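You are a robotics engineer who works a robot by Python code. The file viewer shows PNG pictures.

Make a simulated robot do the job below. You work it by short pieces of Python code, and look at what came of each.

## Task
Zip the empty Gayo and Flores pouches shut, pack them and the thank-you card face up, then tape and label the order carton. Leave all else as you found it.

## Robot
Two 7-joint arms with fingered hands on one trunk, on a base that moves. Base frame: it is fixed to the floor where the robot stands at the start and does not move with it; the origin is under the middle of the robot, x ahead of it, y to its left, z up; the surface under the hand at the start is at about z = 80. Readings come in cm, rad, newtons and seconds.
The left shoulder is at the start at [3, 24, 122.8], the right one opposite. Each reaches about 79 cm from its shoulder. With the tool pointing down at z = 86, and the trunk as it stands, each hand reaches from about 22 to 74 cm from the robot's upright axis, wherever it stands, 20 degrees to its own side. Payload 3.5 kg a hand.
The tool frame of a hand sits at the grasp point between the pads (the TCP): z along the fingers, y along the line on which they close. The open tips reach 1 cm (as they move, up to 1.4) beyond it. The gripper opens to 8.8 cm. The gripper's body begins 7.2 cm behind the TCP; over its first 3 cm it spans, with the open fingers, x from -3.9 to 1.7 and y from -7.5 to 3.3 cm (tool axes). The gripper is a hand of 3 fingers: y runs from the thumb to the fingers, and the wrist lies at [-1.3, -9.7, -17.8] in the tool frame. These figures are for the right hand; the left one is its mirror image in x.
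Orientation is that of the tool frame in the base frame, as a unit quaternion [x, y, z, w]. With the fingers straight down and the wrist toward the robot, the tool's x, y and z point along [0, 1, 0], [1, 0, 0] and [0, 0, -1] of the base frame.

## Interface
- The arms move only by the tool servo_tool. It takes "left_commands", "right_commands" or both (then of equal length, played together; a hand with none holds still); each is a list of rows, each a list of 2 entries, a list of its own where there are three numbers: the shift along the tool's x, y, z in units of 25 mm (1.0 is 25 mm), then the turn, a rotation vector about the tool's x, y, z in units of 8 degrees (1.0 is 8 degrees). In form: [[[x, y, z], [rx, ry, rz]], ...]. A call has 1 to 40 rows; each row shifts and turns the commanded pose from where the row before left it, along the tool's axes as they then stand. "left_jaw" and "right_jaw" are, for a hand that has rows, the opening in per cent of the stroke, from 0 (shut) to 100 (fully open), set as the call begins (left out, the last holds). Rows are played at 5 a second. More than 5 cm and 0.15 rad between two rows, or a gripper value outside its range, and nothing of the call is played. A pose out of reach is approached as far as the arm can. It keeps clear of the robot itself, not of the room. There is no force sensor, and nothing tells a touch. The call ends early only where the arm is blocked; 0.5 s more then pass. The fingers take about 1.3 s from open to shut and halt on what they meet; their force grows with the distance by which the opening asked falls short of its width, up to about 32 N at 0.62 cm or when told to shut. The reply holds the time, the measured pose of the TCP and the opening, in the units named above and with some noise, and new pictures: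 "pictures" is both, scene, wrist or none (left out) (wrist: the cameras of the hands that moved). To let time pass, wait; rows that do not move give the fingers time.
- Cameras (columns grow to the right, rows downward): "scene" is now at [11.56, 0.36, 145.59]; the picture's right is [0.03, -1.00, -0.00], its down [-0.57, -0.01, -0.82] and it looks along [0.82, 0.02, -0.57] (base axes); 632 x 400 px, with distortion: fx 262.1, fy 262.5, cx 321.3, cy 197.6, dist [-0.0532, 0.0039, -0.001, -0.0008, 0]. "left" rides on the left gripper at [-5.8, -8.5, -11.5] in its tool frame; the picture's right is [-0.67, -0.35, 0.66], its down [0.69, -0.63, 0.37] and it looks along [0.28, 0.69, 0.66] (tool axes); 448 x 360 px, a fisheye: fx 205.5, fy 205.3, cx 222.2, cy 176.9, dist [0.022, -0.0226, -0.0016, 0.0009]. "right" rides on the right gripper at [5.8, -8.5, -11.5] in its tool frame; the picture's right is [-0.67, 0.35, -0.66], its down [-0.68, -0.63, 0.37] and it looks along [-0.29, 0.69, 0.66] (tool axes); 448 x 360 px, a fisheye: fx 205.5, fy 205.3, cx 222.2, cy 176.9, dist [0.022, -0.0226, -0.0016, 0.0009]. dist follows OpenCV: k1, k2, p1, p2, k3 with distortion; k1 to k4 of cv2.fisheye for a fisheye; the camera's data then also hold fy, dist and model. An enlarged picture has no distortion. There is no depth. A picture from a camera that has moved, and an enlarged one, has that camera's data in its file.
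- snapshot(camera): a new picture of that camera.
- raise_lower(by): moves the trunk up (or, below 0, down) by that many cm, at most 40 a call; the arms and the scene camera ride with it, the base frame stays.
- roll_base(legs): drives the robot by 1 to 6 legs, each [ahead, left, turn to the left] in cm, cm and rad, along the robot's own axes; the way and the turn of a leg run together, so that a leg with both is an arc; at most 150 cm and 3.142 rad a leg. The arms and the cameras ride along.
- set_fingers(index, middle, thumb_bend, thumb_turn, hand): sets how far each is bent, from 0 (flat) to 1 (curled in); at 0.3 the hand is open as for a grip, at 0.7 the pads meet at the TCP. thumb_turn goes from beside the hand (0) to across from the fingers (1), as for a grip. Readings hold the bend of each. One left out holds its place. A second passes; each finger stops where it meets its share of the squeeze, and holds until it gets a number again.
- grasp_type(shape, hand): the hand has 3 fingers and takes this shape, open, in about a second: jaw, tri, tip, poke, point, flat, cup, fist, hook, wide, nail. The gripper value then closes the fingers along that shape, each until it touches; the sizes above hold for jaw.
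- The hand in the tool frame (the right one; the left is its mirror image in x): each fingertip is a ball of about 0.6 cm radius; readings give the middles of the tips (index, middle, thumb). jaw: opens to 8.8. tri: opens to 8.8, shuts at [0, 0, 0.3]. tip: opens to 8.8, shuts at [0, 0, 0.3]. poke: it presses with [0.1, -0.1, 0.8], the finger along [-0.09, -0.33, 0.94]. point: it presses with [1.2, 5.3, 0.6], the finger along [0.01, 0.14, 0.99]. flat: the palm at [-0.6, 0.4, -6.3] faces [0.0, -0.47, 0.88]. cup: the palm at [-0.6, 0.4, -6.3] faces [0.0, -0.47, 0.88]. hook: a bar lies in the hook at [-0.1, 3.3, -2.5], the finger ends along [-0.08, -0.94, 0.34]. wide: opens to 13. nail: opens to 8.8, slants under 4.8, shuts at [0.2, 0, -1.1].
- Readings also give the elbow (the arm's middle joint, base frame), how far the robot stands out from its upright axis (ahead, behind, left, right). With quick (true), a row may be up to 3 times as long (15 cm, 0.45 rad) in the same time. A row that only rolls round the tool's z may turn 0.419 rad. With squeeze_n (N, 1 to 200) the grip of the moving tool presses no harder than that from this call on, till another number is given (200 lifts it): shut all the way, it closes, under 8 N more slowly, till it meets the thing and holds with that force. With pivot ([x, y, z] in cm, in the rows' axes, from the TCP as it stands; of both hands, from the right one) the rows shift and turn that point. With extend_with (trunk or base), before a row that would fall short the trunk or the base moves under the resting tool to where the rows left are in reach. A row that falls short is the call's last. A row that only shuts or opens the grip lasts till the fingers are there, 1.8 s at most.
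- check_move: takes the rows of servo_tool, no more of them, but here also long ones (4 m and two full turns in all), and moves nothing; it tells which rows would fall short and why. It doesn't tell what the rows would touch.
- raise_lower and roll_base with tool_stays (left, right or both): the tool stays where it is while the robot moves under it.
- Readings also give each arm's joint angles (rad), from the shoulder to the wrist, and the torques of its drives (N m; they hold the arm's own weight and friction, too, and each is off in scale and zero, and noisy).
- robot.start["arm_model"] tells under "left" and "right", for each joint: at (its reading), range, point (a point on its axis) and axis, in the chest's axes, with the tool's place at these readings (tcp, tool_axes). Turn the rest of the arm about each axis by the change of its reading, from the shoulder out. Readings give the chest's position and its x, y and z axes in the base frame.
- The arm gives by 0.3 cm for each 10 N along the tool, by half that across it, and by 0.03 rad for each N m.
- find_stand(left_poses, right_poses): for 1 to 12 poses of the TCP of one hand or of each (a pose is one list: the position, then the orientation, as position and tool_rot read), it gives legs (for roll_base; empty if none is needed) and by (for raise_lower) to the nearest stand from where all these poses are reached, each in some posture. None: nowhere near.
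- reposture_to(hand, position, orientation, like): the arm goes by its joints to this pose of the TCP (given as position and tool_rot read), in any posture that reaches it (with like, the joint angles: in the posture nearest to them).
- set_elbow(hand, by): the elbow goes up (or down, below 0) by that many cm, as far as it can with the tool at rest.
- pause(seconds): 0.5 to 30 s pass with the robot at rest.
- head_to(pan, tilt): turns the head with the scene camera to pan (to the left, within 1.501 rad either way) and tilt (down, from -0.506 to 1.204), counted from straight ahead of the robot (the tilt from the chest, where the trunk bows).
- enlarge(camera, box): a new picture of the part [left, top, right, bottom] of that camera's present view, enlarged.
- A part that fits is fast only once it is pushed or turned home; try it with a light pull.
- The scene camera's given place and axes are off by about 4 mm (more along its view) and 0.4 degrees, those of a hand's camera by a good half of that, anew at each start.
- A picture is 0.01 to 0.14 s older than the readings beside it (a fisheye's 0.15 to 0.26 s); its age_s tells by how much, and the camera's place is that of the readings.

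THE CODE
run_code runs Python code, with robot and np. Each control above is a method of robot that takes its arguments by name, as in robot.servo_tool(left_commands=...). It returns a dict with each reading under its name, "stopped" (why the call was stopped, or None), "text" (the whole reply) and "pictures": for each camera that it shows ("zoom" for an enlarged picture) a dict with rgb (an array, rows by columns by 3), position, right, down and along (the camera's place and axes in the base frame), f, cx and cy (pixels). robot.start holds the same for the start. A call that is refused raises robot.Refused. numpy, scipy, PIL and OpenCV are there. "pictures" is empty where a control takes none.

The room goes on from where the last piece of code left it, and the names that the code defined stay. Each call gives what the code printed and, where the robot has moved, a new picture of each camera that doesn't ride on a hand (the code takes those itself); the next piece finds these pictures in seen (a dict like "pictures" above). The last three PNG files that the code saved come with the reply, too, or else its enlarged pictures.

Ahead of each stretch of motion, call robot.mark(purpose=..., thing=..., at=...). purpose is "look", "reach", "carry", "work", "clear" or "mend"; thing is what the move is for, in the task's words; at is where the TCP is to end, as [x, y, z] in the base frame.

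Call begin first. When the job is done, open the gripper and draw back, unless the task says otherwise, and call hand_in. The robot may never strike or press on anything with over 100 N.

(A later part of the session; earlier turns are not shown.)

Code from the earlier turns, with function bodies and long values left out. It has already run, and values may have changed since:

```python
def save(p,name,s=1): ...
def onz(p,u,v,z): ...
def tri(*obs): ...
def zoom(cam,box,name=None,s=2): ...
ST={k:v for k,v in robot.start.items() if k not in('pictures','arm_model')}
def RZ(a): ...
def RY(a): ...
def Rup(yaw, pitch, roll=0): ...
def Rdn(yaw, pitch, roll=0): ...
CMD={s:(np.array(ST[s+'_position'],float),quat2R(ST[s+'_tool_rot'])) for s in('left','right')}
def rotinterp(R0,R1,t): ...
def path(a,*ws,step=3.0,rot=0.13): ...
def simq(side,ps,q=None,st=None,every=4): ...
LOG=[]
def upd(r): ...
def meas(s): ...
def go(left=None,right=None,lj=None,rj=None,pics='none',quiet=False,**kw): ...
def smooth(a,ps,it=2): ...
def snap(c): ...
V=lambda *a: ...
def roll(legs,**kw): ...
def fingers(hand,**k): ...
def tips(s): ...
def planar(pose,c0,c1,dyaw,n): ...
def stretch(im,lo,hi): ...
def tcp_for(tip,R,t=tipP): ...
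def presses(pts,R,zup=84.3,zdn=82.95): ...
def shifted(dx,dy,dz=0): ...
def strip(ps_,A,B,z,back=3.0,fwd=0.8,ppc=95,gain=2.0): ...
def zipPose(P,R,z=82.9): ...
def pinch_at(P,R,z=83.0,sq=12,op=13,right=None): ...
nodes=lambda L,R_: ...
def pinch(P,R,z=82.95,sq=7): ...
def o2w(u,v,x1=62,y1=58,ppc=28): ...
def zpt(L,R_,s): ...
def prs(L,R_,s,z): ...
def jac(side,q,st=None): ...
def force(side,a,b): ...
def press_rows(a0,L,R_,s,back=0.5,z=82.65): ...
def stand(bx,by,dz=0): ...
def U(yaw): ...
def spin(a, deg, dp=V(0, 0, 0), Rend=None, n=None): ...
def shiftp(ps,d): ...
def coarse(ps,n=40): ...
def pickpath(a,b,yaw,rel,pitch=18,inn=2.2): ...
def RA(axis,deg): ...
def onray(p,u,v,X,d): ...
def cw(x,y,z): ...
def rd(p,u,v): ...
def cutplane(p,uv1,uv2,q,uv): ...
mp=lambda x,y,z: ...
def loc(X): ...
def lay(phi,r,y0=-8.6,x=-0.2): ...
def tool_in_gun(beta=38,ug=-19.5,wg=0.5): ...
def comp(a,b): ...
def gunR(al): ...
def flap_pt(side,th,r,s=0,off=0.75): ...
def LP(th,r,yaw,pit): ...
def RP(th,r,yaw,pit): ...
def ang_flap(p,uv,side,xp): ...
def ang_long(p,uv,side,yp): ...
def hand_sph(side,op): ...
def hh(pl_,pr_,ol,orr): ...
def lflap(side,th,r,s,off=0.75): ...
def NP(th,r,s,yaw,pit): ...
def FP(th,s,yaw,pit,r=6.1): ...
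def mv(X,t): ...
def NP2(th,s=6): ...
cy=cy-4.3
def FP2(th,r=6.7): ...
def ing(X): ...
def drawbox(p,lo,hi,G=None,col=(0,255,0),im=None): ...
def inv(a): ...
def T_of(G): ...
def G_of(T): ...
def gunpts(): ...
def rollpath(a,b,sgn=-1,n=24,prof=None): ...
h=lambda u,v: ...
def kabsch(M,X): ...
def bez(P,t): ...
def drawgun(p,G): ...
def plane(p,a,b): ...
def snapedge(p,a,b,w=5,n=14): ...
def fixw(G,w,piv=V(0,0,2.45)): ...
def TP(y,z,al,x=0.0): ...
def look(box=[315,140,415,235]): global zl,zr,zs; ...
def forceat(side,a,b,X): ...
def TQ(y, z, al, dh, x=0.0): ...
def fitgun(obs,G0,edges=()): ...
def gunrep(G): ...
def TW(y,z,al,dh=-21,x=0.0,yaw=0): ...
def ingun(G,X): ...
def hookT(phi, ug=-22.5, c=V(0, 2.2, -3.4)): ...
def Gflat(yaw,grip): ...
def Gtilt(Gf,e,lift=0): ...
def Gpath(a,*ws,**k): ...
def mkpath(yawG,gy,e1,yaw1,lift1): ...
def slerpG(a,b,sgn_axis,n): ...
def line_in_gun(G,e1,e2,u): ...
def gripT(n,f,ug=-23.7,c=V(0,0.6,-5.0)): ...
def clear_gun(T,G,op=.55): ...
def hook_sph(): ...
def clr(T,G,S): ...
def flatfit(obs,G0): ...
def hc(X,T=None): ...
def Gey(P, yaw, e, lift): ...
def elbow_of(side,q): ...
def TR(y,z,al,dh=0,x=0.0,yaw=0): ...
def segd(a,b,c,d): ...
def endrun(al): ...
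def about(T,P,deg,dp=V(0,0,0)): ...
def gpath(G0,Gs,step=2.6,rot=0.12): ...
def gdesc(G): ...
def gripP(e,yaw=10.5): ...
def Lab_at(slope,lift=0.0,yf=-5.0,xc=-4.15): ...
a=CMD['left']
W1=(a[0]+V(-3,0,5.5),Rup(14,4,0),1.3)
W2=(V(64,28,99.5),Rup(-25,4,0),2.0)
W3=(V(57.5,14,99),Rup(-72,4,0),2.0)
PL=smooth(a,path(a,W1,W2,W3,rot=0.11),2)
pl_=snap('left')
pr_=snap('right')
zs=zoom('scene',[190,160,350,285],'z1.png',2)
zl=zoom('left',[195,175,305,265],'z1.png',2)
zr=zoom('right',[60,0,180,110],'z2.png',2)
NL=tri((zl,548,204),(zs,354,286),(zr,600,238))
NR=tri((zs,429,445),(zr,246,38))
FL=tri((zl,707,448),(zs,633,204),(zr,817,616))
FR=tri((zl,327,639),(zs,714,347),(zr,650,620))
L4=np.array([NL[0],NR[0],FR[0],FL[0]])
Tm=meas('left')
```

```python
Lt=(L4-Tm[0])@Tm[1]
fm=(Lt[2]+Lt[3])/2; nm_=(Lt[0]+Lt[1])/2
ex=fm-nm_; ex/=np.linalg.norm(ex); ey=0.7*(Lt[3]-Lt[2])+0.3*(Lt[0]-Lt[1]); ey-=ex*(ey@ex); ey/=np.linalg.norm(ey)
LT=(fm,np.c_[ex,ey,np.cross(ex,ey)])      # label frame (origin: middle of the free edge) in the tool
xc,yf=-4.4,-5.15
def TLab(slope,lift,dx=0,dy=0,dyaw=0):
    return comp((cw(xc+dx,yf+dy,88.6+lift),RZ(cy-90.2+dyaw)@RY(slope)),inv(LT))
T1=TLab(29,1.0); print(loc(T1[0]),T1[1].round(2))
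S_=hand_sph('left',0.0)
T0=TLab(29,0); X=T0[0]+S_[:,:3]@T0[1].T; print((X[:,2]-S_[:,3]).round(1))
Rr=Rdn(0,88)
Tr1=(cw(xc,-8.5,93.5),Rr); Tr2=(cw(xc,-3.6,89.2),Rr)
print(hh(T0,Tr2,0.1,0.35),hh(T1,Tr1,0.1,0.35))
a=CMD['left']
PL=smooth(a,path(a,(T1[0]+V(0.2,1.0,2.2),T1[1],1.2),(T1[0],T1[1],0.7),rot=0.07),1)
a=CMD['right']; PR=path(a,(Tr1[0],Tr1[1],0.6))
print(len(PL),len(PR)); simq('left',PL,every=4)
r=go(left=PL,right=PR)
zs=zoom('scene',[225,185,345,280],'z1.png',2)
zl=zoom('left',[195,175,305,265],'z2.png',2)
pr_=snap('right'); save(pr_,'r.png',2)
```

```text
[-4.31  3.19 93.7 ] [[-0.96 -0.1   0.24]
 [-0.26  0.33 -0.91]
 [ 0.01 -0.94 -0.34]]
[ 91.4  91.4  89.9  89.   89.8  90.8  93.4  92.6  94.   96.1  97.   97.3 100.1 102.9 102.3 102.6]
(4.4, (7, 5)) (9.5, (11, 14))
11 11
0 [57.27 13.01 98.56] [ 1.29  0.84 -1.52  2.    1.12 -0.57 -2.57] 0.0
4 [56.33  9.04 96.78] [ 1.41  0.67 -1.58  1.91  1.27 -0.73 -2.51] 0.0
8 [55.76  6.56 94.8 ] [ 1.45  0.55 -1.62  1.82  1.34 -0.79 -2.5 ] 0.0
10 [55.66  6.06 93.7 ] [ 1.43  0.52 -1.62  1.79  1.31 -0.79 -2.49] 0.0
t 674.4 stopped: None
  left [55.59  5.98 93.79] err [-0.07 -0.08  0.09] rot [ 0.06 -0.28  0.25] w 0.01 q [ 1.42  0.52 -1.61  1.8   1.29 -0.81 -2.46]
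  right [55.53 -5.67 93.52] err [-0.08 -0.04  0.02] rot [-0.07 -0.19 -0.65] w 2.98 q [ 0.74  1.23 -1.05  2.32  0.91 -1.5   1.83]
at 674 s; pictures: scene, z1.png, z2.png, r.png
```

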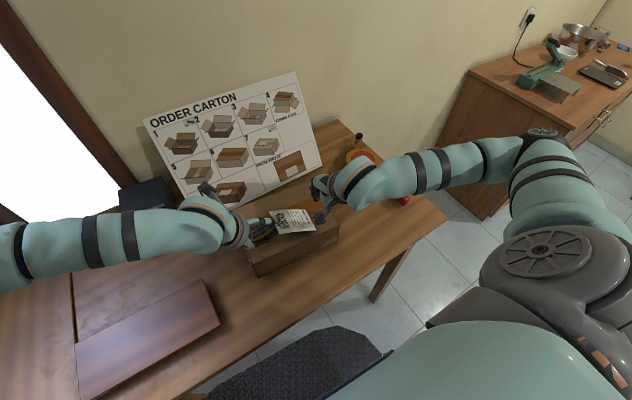

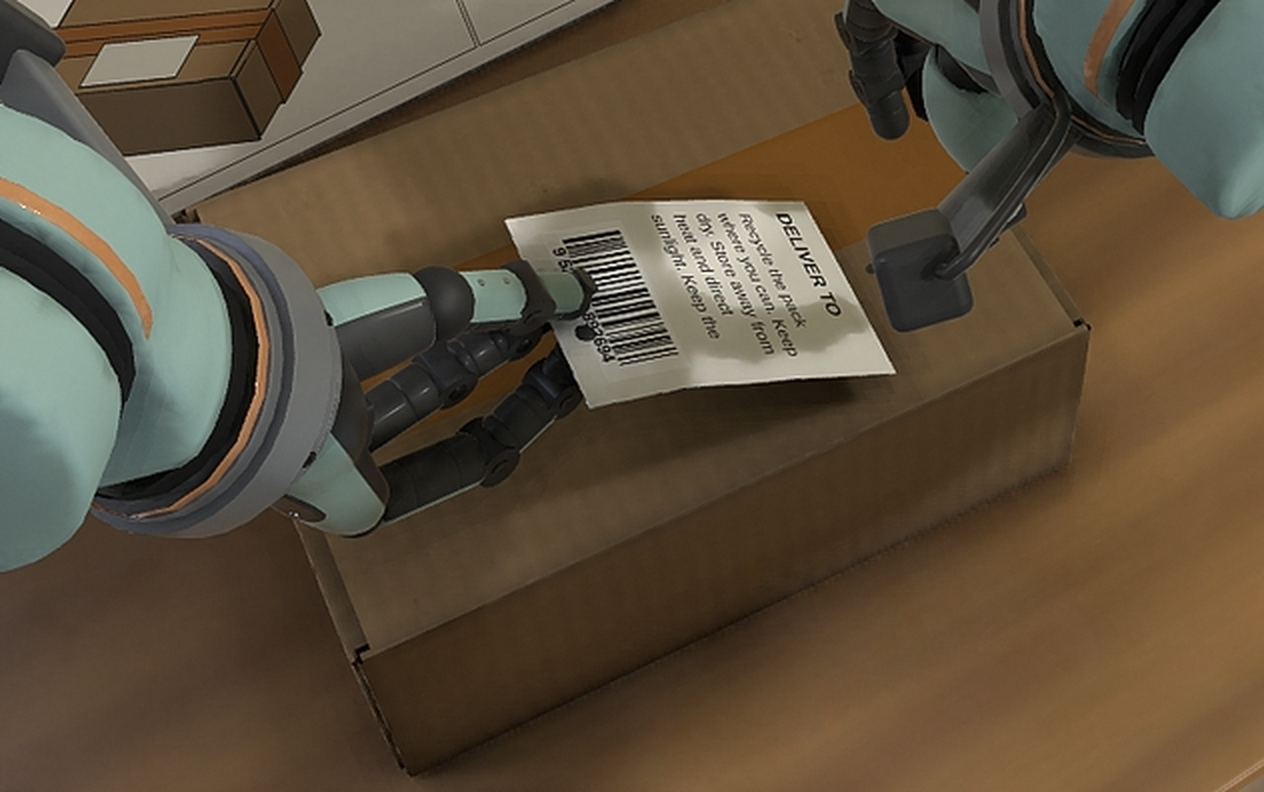

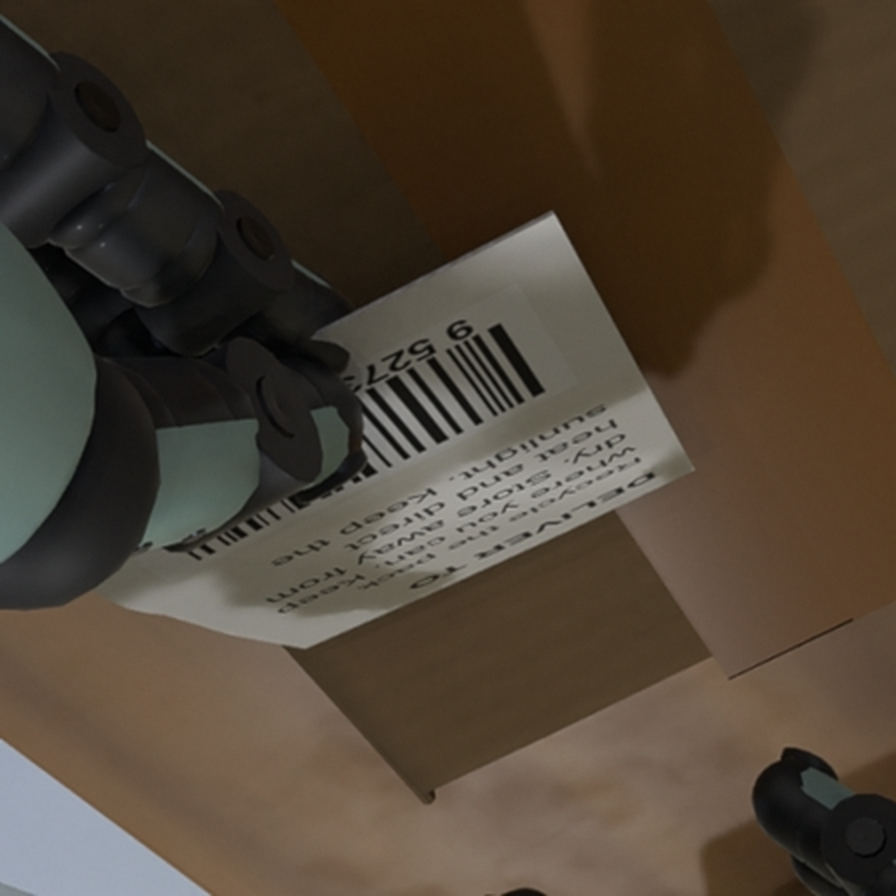

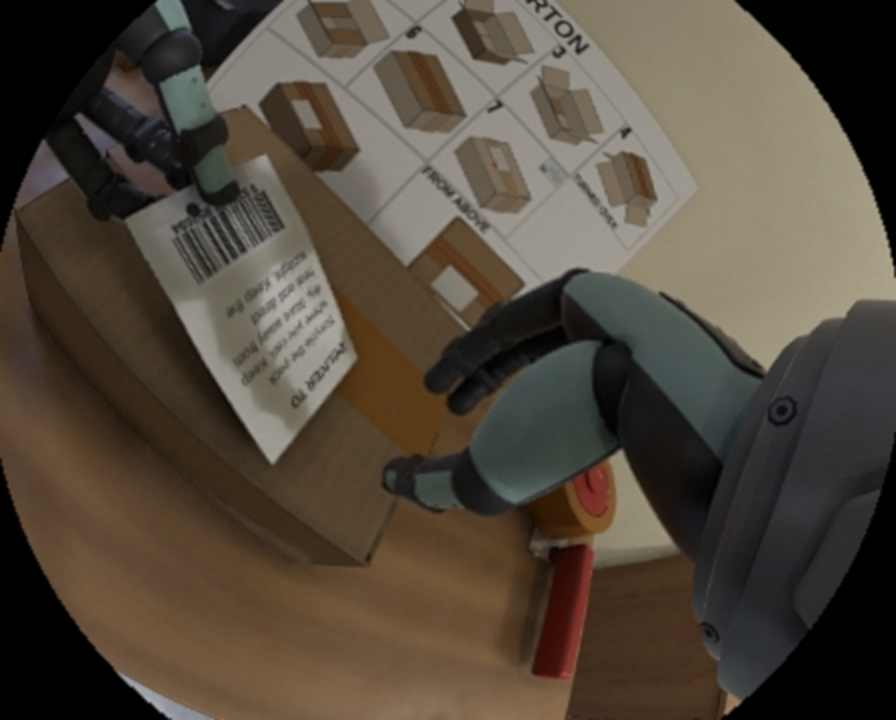

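```python
zr=zoom('right',[45,65,215,290],'z3.png',2)
P4=[tri((zl,552,211),(zs,504,219),(pr_,133,77.5)),tri((zs,589,408),(pr_,62.5,109.5)),tri((zl,306,648),(zs,896,374),(pr_,136.5,231.5)),tri((zl,694,469),(zs,804,202),(pr_,178.5,178))]
for X,e in P4: print(loc(X),e)
print('carton nr',[(loc(X),e) for X,e in [tri((zl,430,803),(zs,1090,326),(pr_,185,283)),tri((zs,356,661),(pr_,8,107))]])
print('tape',loc(onz(zl,275,0,88.5)),loc(onz(zl,730,678,88.5)),loc(onz(zl,710,0,88.5)),loc(onz(zl,895,382,88.5)))
```

```text
[-0.99  3.33 94.15] 0.29
[-7.4   3.56 94.12] 0.1
[-7.89 -5.23 89.52] 0.31
[-1.39 -5.48 89.76] 0.34
carton nr [(array([ -8.65, -11.44,  88.41]), np.float64(0.39)), (array([-8.3 , 11.23, 88.09]), np.float64(0.0))]
tape [-2.91  4.28 88.5 ] [ -3.04 -11.31  88.5 ] [ 1.8   1.01 88.5 ] [ 1.66 -6.76 88.5 ]
at 674 s; pictures: z3.png
```

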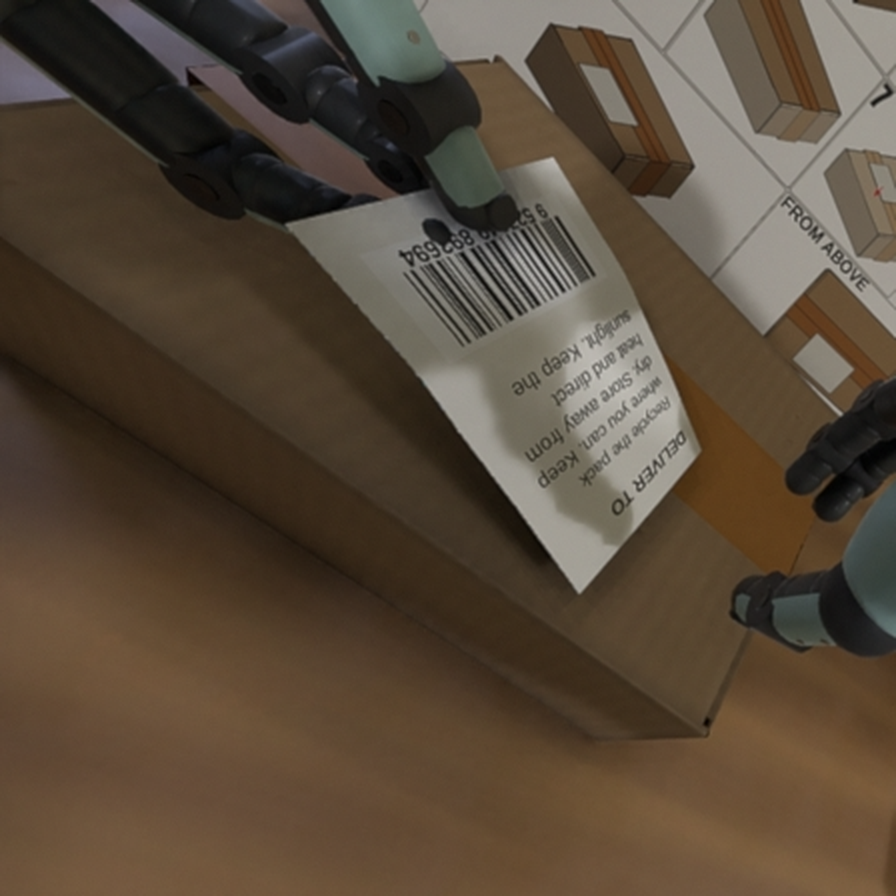

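```python
a=CMD['left']; Fm=cw(-4.64,-5.35,89.64)
Q=RZ(1.8); t1=(Fm+Q@(a[0]-Fm)+V(0.05,0.15,-0.35),Q@a[1])
t2=(t1[0]+V(0,0,-0.75),t1[1])
t3=(t2[0]+V(0,0.3,-1.1),RA(U(cy),17)@t2[1])
print(t3[1][:,2],loc(t3[0])); X=t3[0]+S_[:,:3]@t3[1].T; print((X[:,2]-S_[:,3]).round(1)[:7])
PL=path(a,(t1[0],t1[1],0.2),(t2[0],t2[1],0.25),(t3[0],t3[1],0.3),rot=0.05)
xc=-4.55
Tr2=(cw(xc+0.1,-3.6,91.3),Rr)
PR=[CMD['right']]*3+path(CMD['right'],(cw(xc+0.1,-4.5,92.6),Rr,0.9),(Tr2[0],Rr,0.6))
print(len(PL),len(PR),hh(t3,(cw(xc,-3.6,89),Rr),0.2,0.35))
r=go(left=PL,right=PR)
zr=zoom('right',[75,85,275,305],'z3.png',2)
zl=zoom('left',[195,175,325,295],'z2.png',2)
zs=zoom('scene',[225,185,345,280],'z1.png',2)
```

```text
[ 0.27 -0.76 -0.59] [-4.53  3.64 91.5 ]
[90.2 90.1 89.2 88.9 90.1 91.4 94.2]
12 11 (2.7, (11, 14))
t 677.2 stopped: None
  left [55.41  6.36 91.58] err [-0.03 -0.16  0.08] rot [-0.24 -0.17  0.27] w 0.01 q [ 1.55  0.38 -1.69  1.71  1.51 -1.08 -2.36]
  right [55.41 -0.75 91.29] err [-0.13 -0.02 -0.01] rot [-0.07 -0.19 -0.49] w 2.98 q [ 0.76  1.03 -1.1   2.27  0.88 -1.67  1.93]
at 677 s; pictures: scene, z3.png, z2.png, z1.png
```

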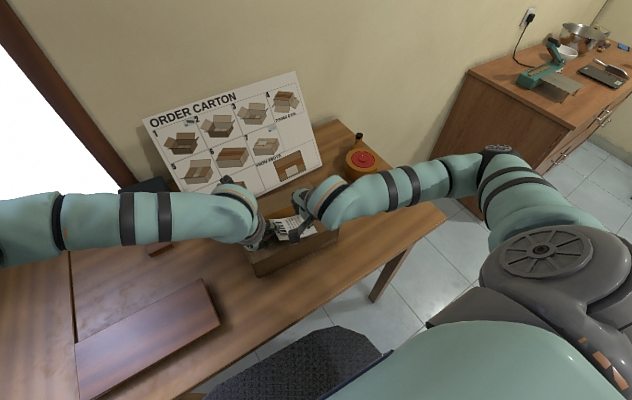

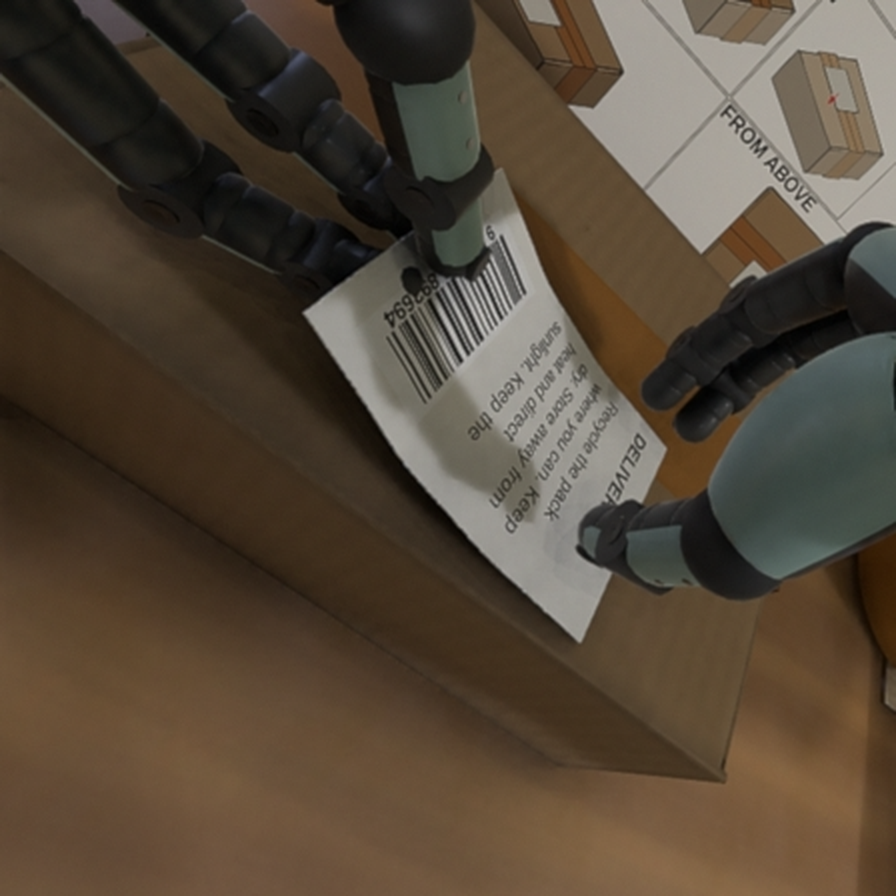

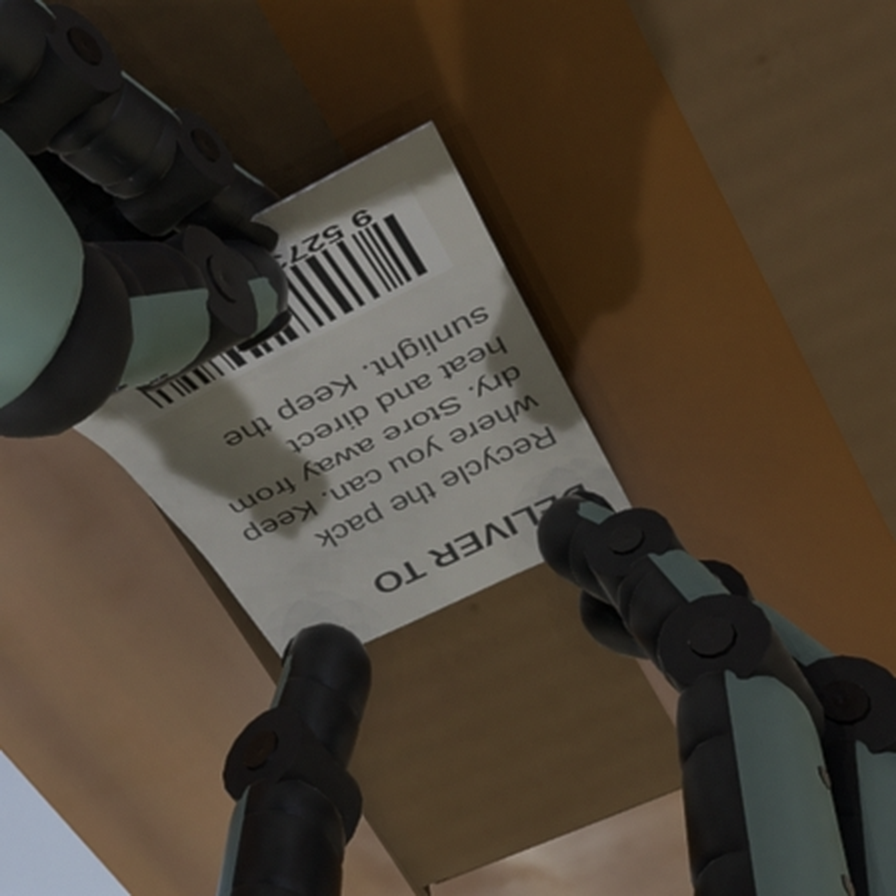

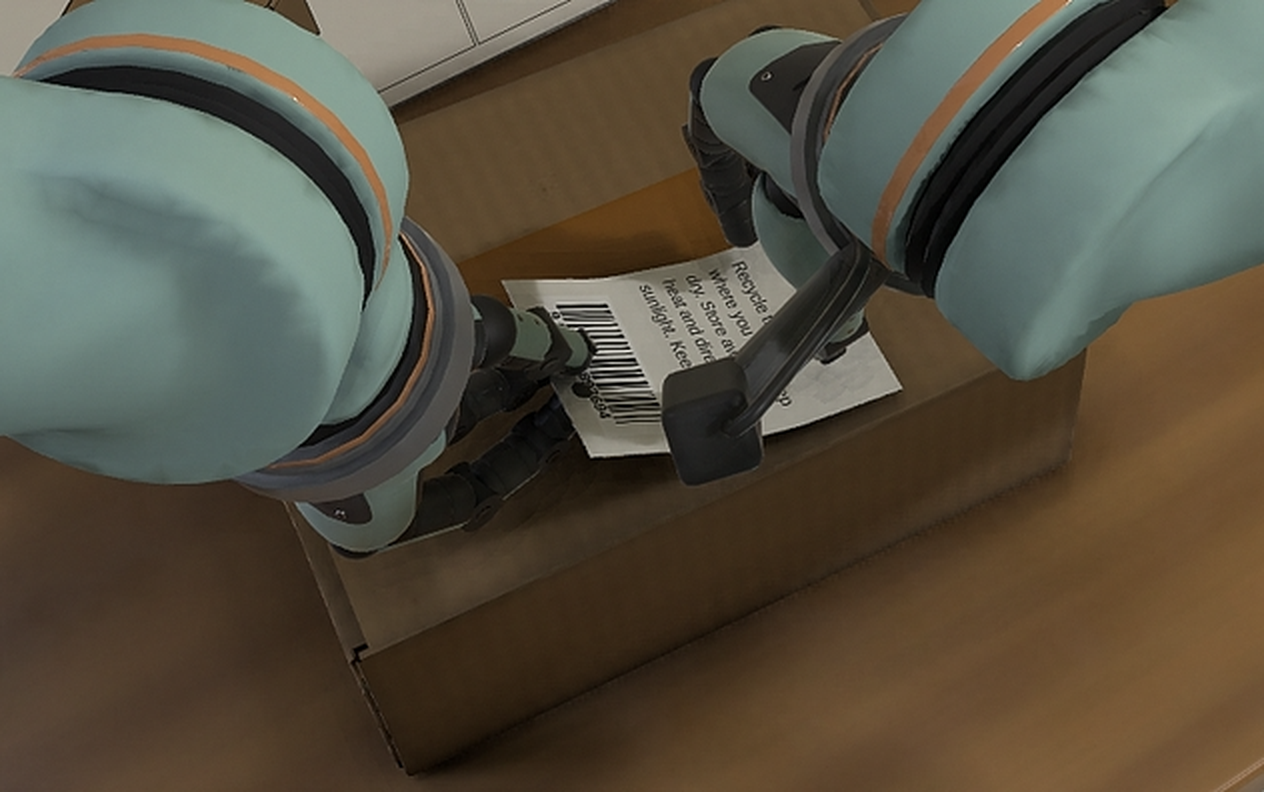

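```python
P4=[tri((zl,432,121),(zs,501,279),(zr,501,168)),tri((zs,591,459),(zr,303,314)),tri((zs,902,390),(zr,581,642))]
for X,e in P4: print(loc(X),e)
print('far corners on top: right cam',loc(onz(zr,581,642,88.55)),loc(onz(zr,667,448,88.55)),' edge',loc(onz(zr,725,781,88.5)),loc(onz(zr,0,250,88.5)),'tape',loc(onz(zr,657,478,88.5)),'scene',loc(onz(zs,902,390,88.55)),loc(onz(zs,940,398,88.5)))
print('left cam: label edge',loc(onz(zl,632,503,88.55)),loc(onz(zl,283,658,88.55)),'tape',loc(onz(zl,258,0,88.5)),loc(onz(zl,678,728,88.5)),loc(onz(zl,630,0,88.5)),loc(onz(zl,895,540,88.5)),'edge',loc(onz(zl,420,893,88.5)))
z=zoom('left',[215,225,295,285],None,2); im=z['rgb'].astype(float); im=np.clip((im-70)*3,0,255).astype(np.uint8); save(im,'z2.png')
```

```text
[-1.41  3.85 92.03] 0.12
[-7.89  3.83 92.26] 0.04
[-8.14 -5.4  88.96] 0.05
far corners on top: right cam [-7.93 -5.66 88.55] [-1.26 -5.7  88.55]  edge [ -8.58 -11.6   88.5 ] [-8.5   8.31 88.5 ] tape [-2.43 -5.84 88.5 ] scene [-7.99 -5.49 88.55] [-8.71 -6.36 88.5 ]
left cam: label edge [-1.71 -4.74 88.55] [-8.23 -4.7  88.55] tape [-2.84  5.63 88.5 ] [-2.94 -9.19 88.5 ] [ 1.88  2.9  88.5 ] [ 1.69 -7.42 88.5 ] edge [ -8.55 -10.37  88.5 ]
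at 677 s; pictures: z2.png
```

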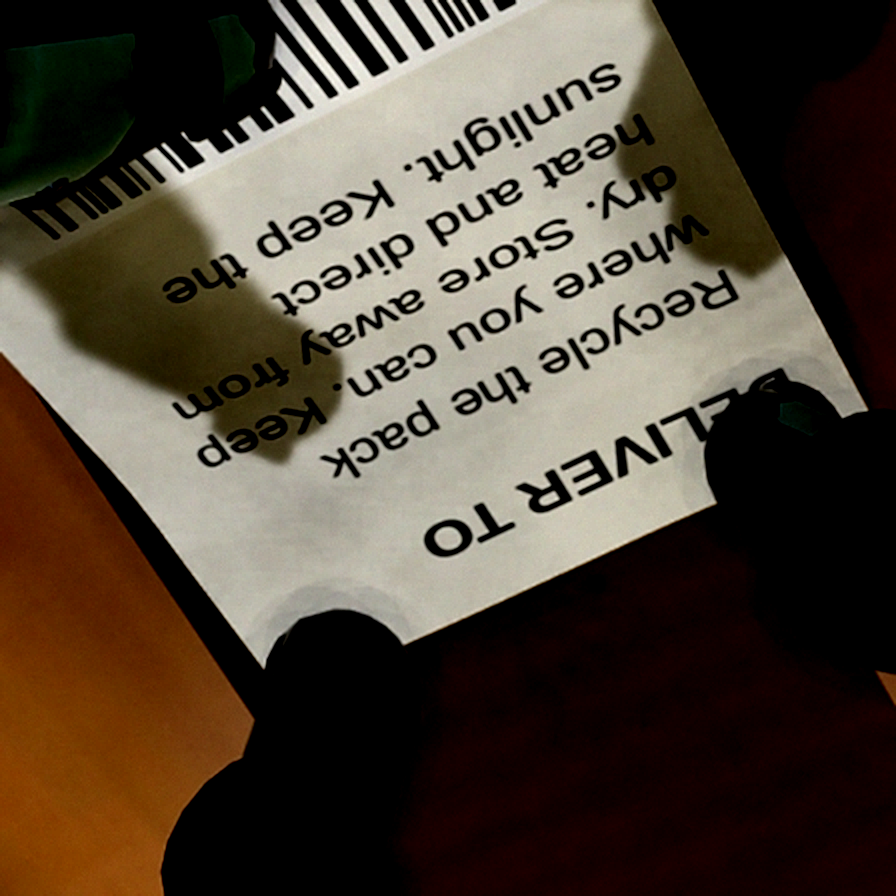

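```python
robot.mark(purpose='work',thing='label',at=[55.5,-0.8,89.3])
L0=LOG[-1]
Pr=cw(-4.55,-3.7,89.05)
r=go(right=path(CMD['right'],(Pr+V(0,0,0.9),Rr,0.5),(Pr,Rr,0.25))+[(Pr,Rr)])
print(tips('right'),force('right',L0,LOG[-1]))
zr=zoom('right',[75,85,275,305],'z3.png',2)
zl=zoom('left',[195,175,325,295],'z2.png',2)
```

```text
t 678.9 stopped: None
  right [55.25 -0.74 89.54] err [-0.19  0.09  0.49] rot [ 0.09 -0.03 -0.32] w 3.19 q [ 0.75  1.02 -1.14  2.23  0.82 -1.62  1.92]
[[57.37 -0.19 89.28]
 [57.43 -1.67 89.36]
 [53.07 -0.76 89.23]] [-2.32  1.09 14.88]
at 679 s; pictures: scene, z3.png, z2.png
```

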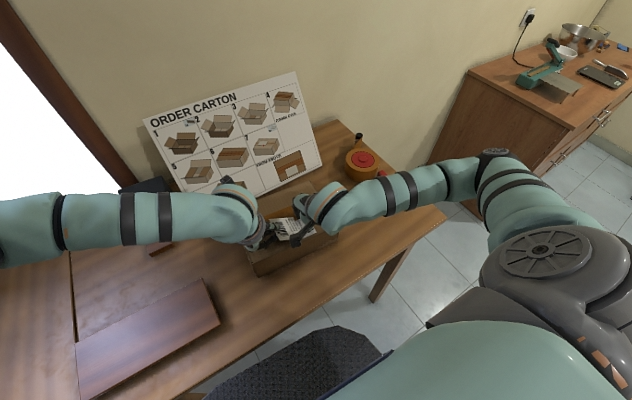

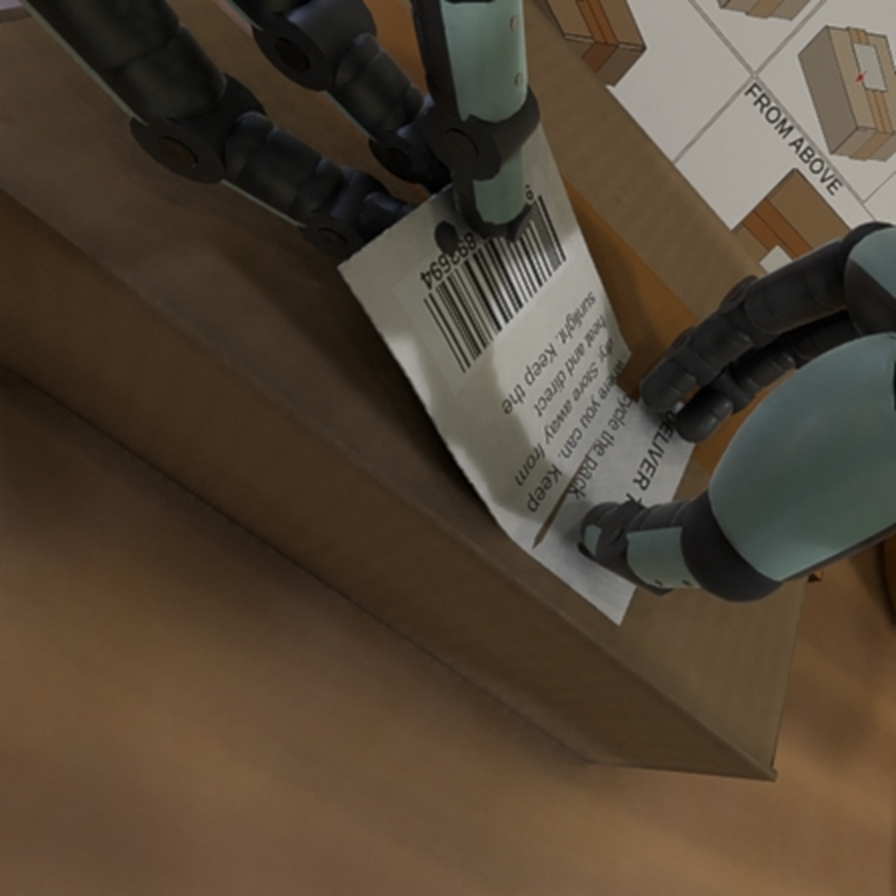

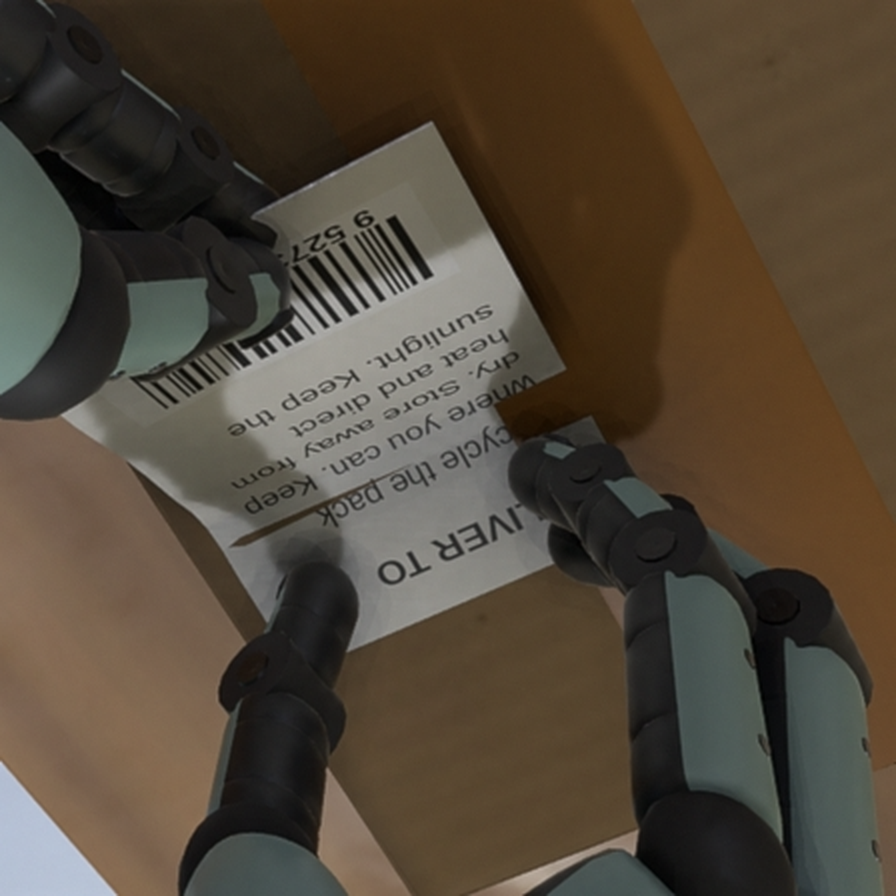

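```python
robot.mark(purpose='clear',thing='label',at=[55.0,12.0,93.0])
a=CMD['left']
r=go(left=[(a[0]+V(0,0,0.1),a[1])]*3,lj=13)
print(ST['left_fingertips'])
a=CMD['left']
r=go(left=path(a,(a[0]+V(0,1.8,0.1),a[1],0.45),(a[0]+V(-0.3,4.5,0.8),a[1],0.9)))
zr=zoom('right',[75,85,275,305],'z3.png',2)
zl=zoom('left',[185,160,325,295],'z2.png',2)
```

```text
t 680.1 stopped: None
  left [55.26  6.44 91.63] err [-0.18 -0.08  0.03] rot [-0.24 -0.17  0.27] w 1.52 q [ 1.55  0.37 -1.69  1.7   1.52 -1.08 -2.36]
[[-0.43, 1.63, 0.3], [0.95, 1.39, 0.42], [0.04, -1.22, 0.22]]
t 683.1 stopped: None
  left [55.   10.87 92.31] err [-0.14 -0.15 -0.09] rot [-0.24 -0.17  0.27] w 1.23 q [ 1.55  0.52 -1.7   1.85  1.49 -1.07 -2.36]
at 683 s; pictures: scene, z3.png, z2.png
```

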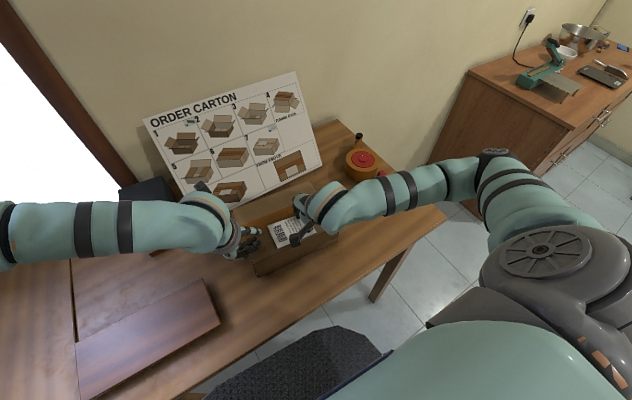

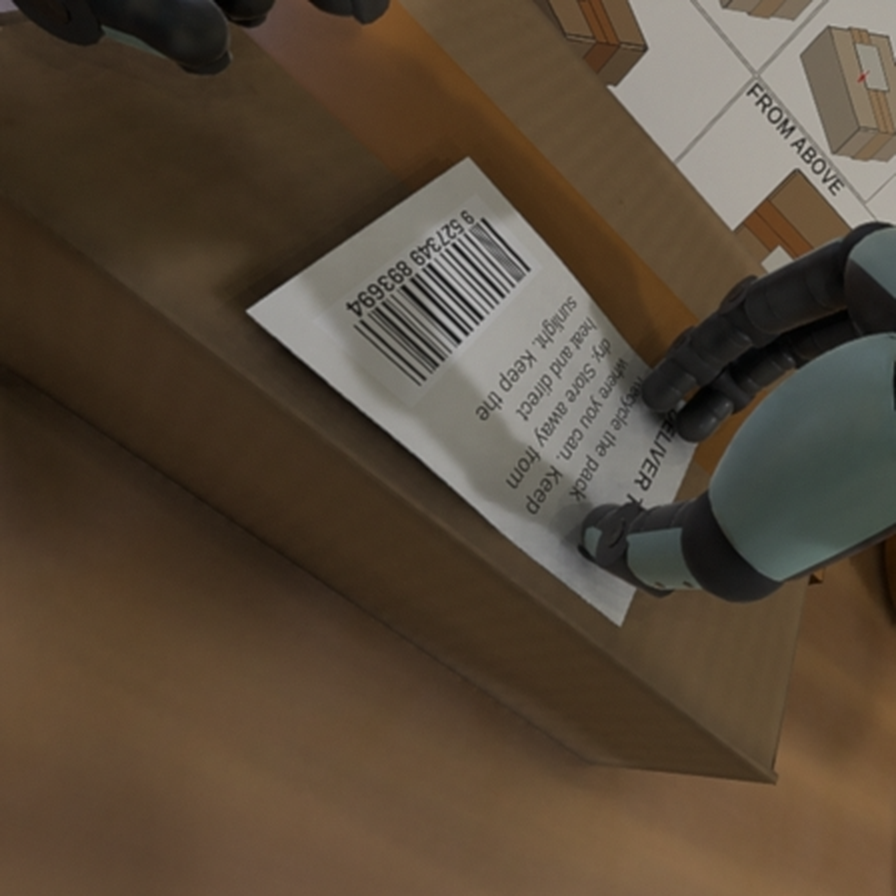

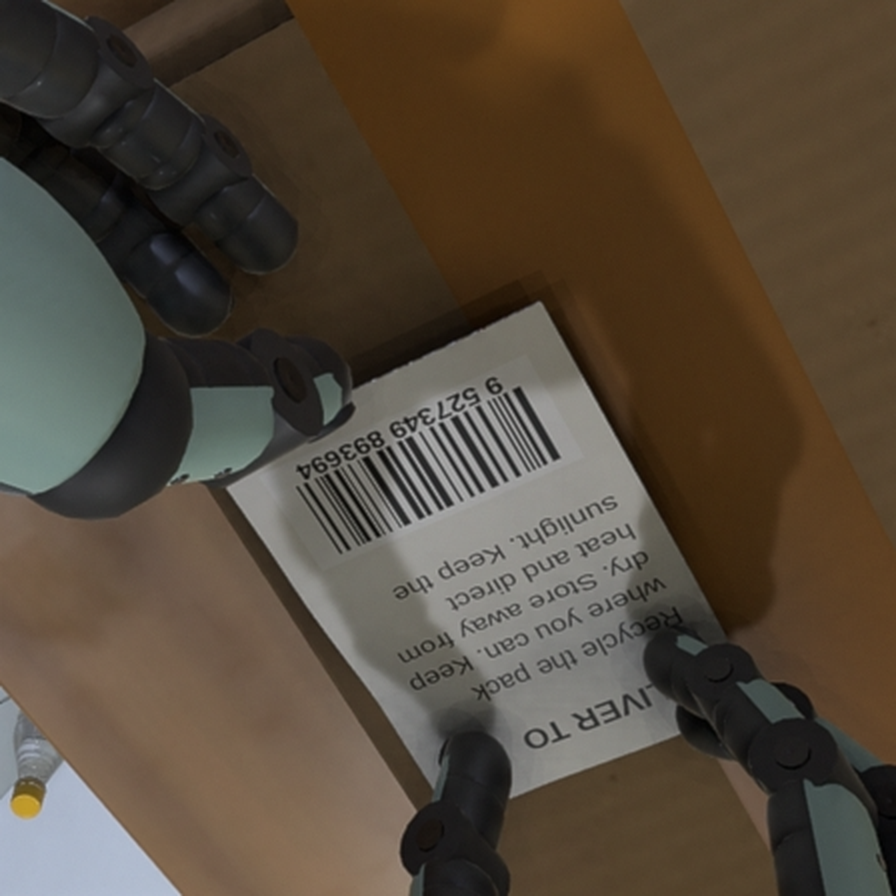

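```python
def dab(p0,p1,R,R0=None,zl_=90.5):
    R0=R if R0 is None else R0
    d=p1-p0; z=lambda p,h:V(p[0],p[1],h)
    return [(z(p0,89.8),R0),(z(p0+.3*d,zl_),rotinterp(R0,R,.3)),(z(p0+.85*d,zl_),rotinterp(R0,R,.85)),(z(p1,89.85),R),(z(p1,89.4),R),(p1,R),(p1,R)]
pts=[CMD['right'][0]]+[cw(-4.5,y,89.1) for y in(-1.6,0.4)]
PR=sum([dab(pts[i],pts[i+1],Rr) for i in range(2)],[])
a=CMD['left']; Rrest=Rup(-35,35,0)
PL=smooth(a,path(a,(a[0]+V(-0.5,3,2.5),a[1],1.5),(V(49,28,100),Rrest,2.0)),2)
print(len(PL),len(PR),min(hh(PL[min(i,len(PL)-1)],PR[i],0.3,0.35)[0] for i in range(len(PR)))); simq('left',PL,every=6)
robot.mark(purpose='work',thing='label',at=[float(x) for x in cw(-4.5,3.7,89.5)])
r=go(left=PL,right=PR,lj=30)
zr=zoom('right',[115,125,315,345],'z3.png',2)
zs=zoom('scene',[225,185,345,280],'z1.png',2)
```

```text
11 14 7.6
0 [54.97 12.02 93.23] [ 1.56  0.57 -1.7   1.88  1.5  -1.07 -2.38] 0.0
6 [51.82 21.01 97.45] [ 1.6   0.86 -1.72  2.27  1.42 -1.17 -1.88] 0.0
10 [ 49.  28. 100.] [ 1.62  1.07 -1.74  2.51  1.39 -1.26 -1.49] 0.0
t 686.9 stopped: None
  left [48.92 27.94 99.93] err [-0.08 -0.06 -0.07] rot [-0.16 -0.32  0.01] w 2.62 q [ 1.78  1.04 -1.89  2.52  1.34 -1.15 -1.43]
  right [55.47  3.4  89.71] err [-0.    0.13  0.61] rot [ 0.01  0.06 -0.32] w 2.96 q [ 0.79  0.88 -1.15  2.2   0.87 -1.77  2.  ]
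at 687 s; pictures: scene, z3.png, z1.png
```

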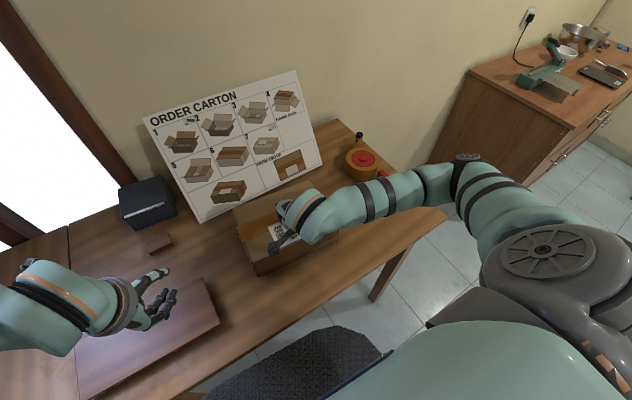

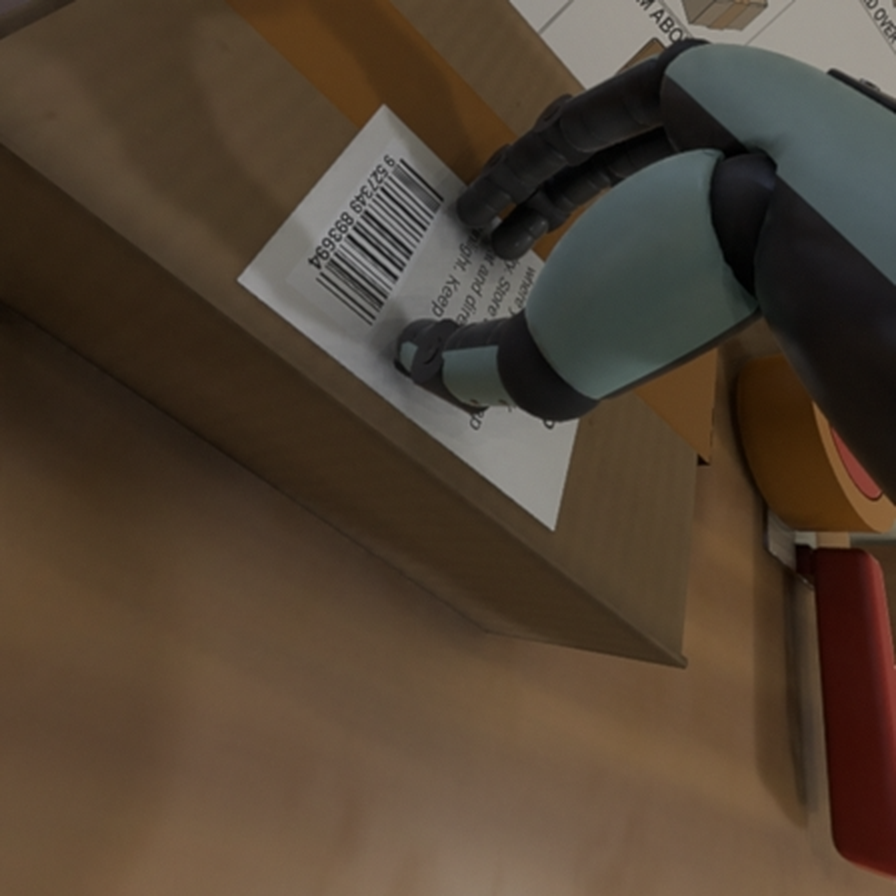

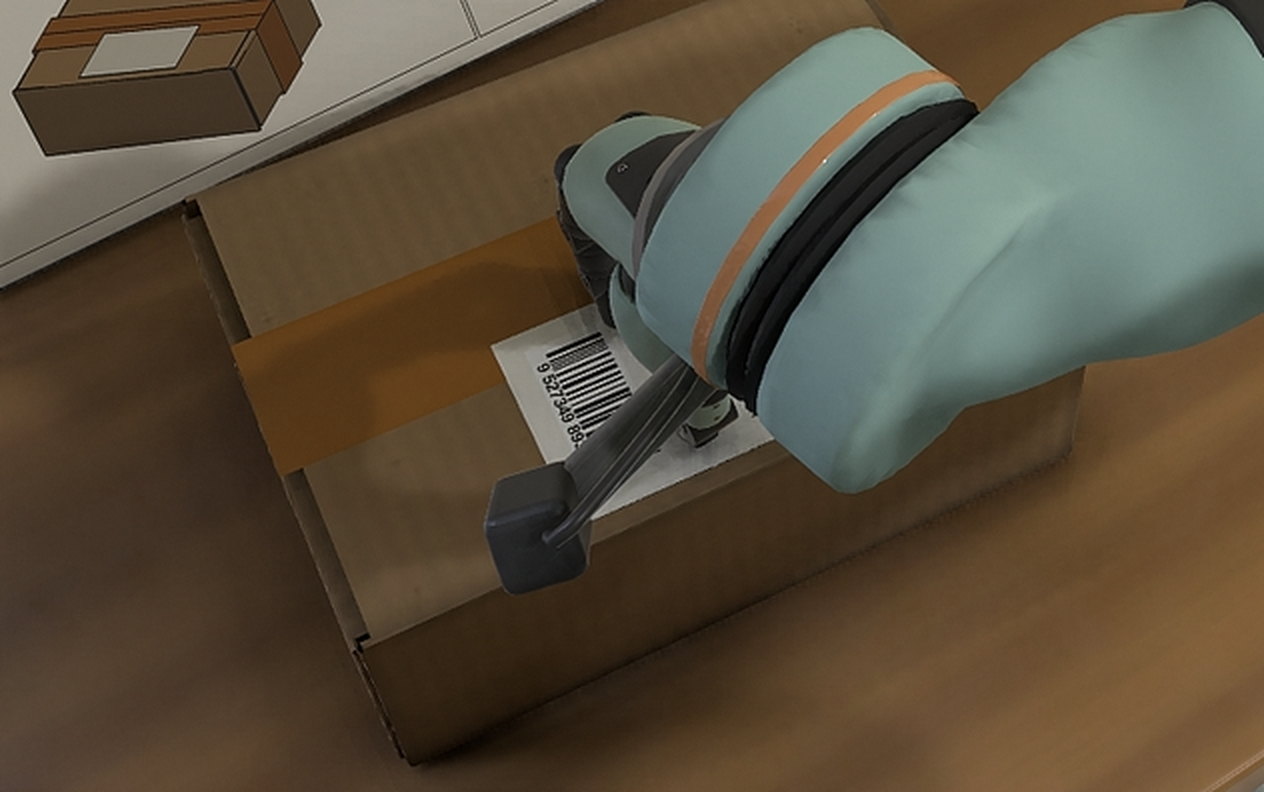

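```python
print(loc(onz(zs,491,345,88.6)),loc(onz(zr,238,281,88.6)),loc(onz(zr,384,104,88.6)),loc(onz(zr,554,530,88.6)))
pts=[CMD['right'][0]]+[cw(-4.4,y,89.15) for y in(2.0,3.5)]
PR=sum([dab(pts[i],pts[i+1],Rr,zl_=90.7) for i in range(2)],[])
r=go(right=PR)
print([loc(t) for t in tips('right')])
zr=zoom('right',[135,145,335,345],'z3.png',2)
```

```text
[-1.38  4.65 88.6 ] [-7.76  4.72 88.6 ] [-0.99  4.69 88.6 ] [-7.78 -5.56 88.6 ]
t 690.1 stopped: None
  right [55.52  6.5  89.45] err [-0.04  0.13  0.3 ] rot [ 0.01  0.06 -0.32] w 3.07 q [ 0.82  0.77 -1.17  2.15  0.89 -1.85  2.04]
[array([-2.39,  4.08, 89.14]), array([-2.32,  2.73, 89.14]), array([-6.62,  3.52, 89.21])]
at 690 s; pictures: scene, z3.png
```

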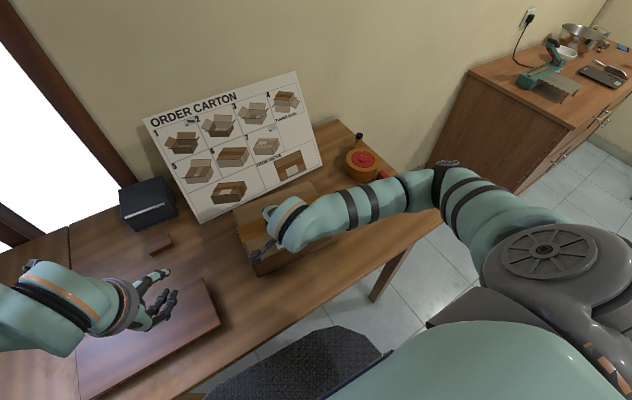

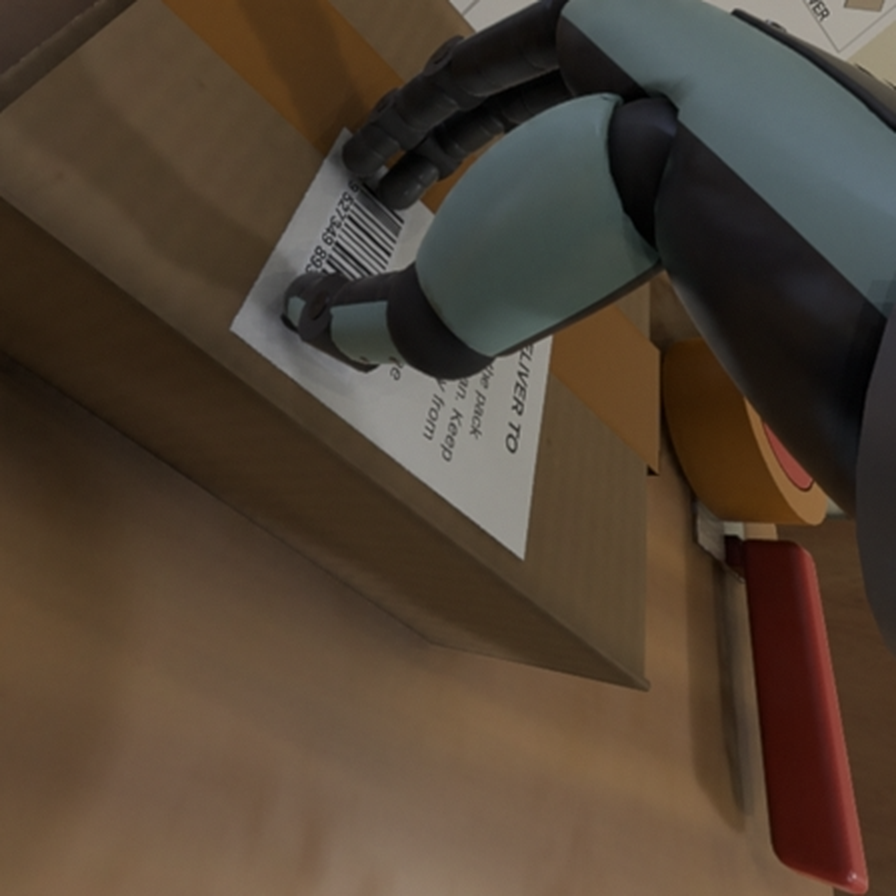

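```python
robot.mark(purpose='work',thing='label',at=[float(x) for x in cw(-4.4,-3.8,89.5)])
a=CMD['right']
r=go(right=[(a[0]+V(0,0,0.7),Rr),(a[0]+V(0,0,1.4),Rr)])
pts=[cw(-4.4,y,89.15) for y in(3.4,1.1,-1.4,-3.8)]
PR=[(pts[0]+V(0,0,h),Rr) for h in (1.4,1.2,0.7,0.3,0,0)]+sum([dab(pts[i],pts[i+1],Rr,zl_=90.7) for i in range(3)],[])
r=go(right=PR,rj=5)
print([loc(t) for t in tips('right')])
zr=zoom('right',[75,85,275,305],'z3.png',2)
```

```text
t 691.7 stopped: None
  right [55.55  6.36 90.51] err [-0.01 -0.01 -0.04] rot [-0.16 -0.11 -0.33] w 2.82 q [ 0.82  0.78 -1.15  2.18  0.92 -1.89  2.05]
t 697.4 stopped: None
  right [55.43 -1.   89.56] err [-0.16 -0.07  0.41] rot [ 0.01 -0.11 -0.32] w 0.39 q [ 0.73  1.02 -1.11  2.23  0.81 -1.62  1.9 ]
[array([-3.78, -3.39, 89.29]), array([-3.77, -4.78, 89.28]), array([-5.48, -3.92, 89.3 ])]
at 697 s; pictures: scene, z3.png
```

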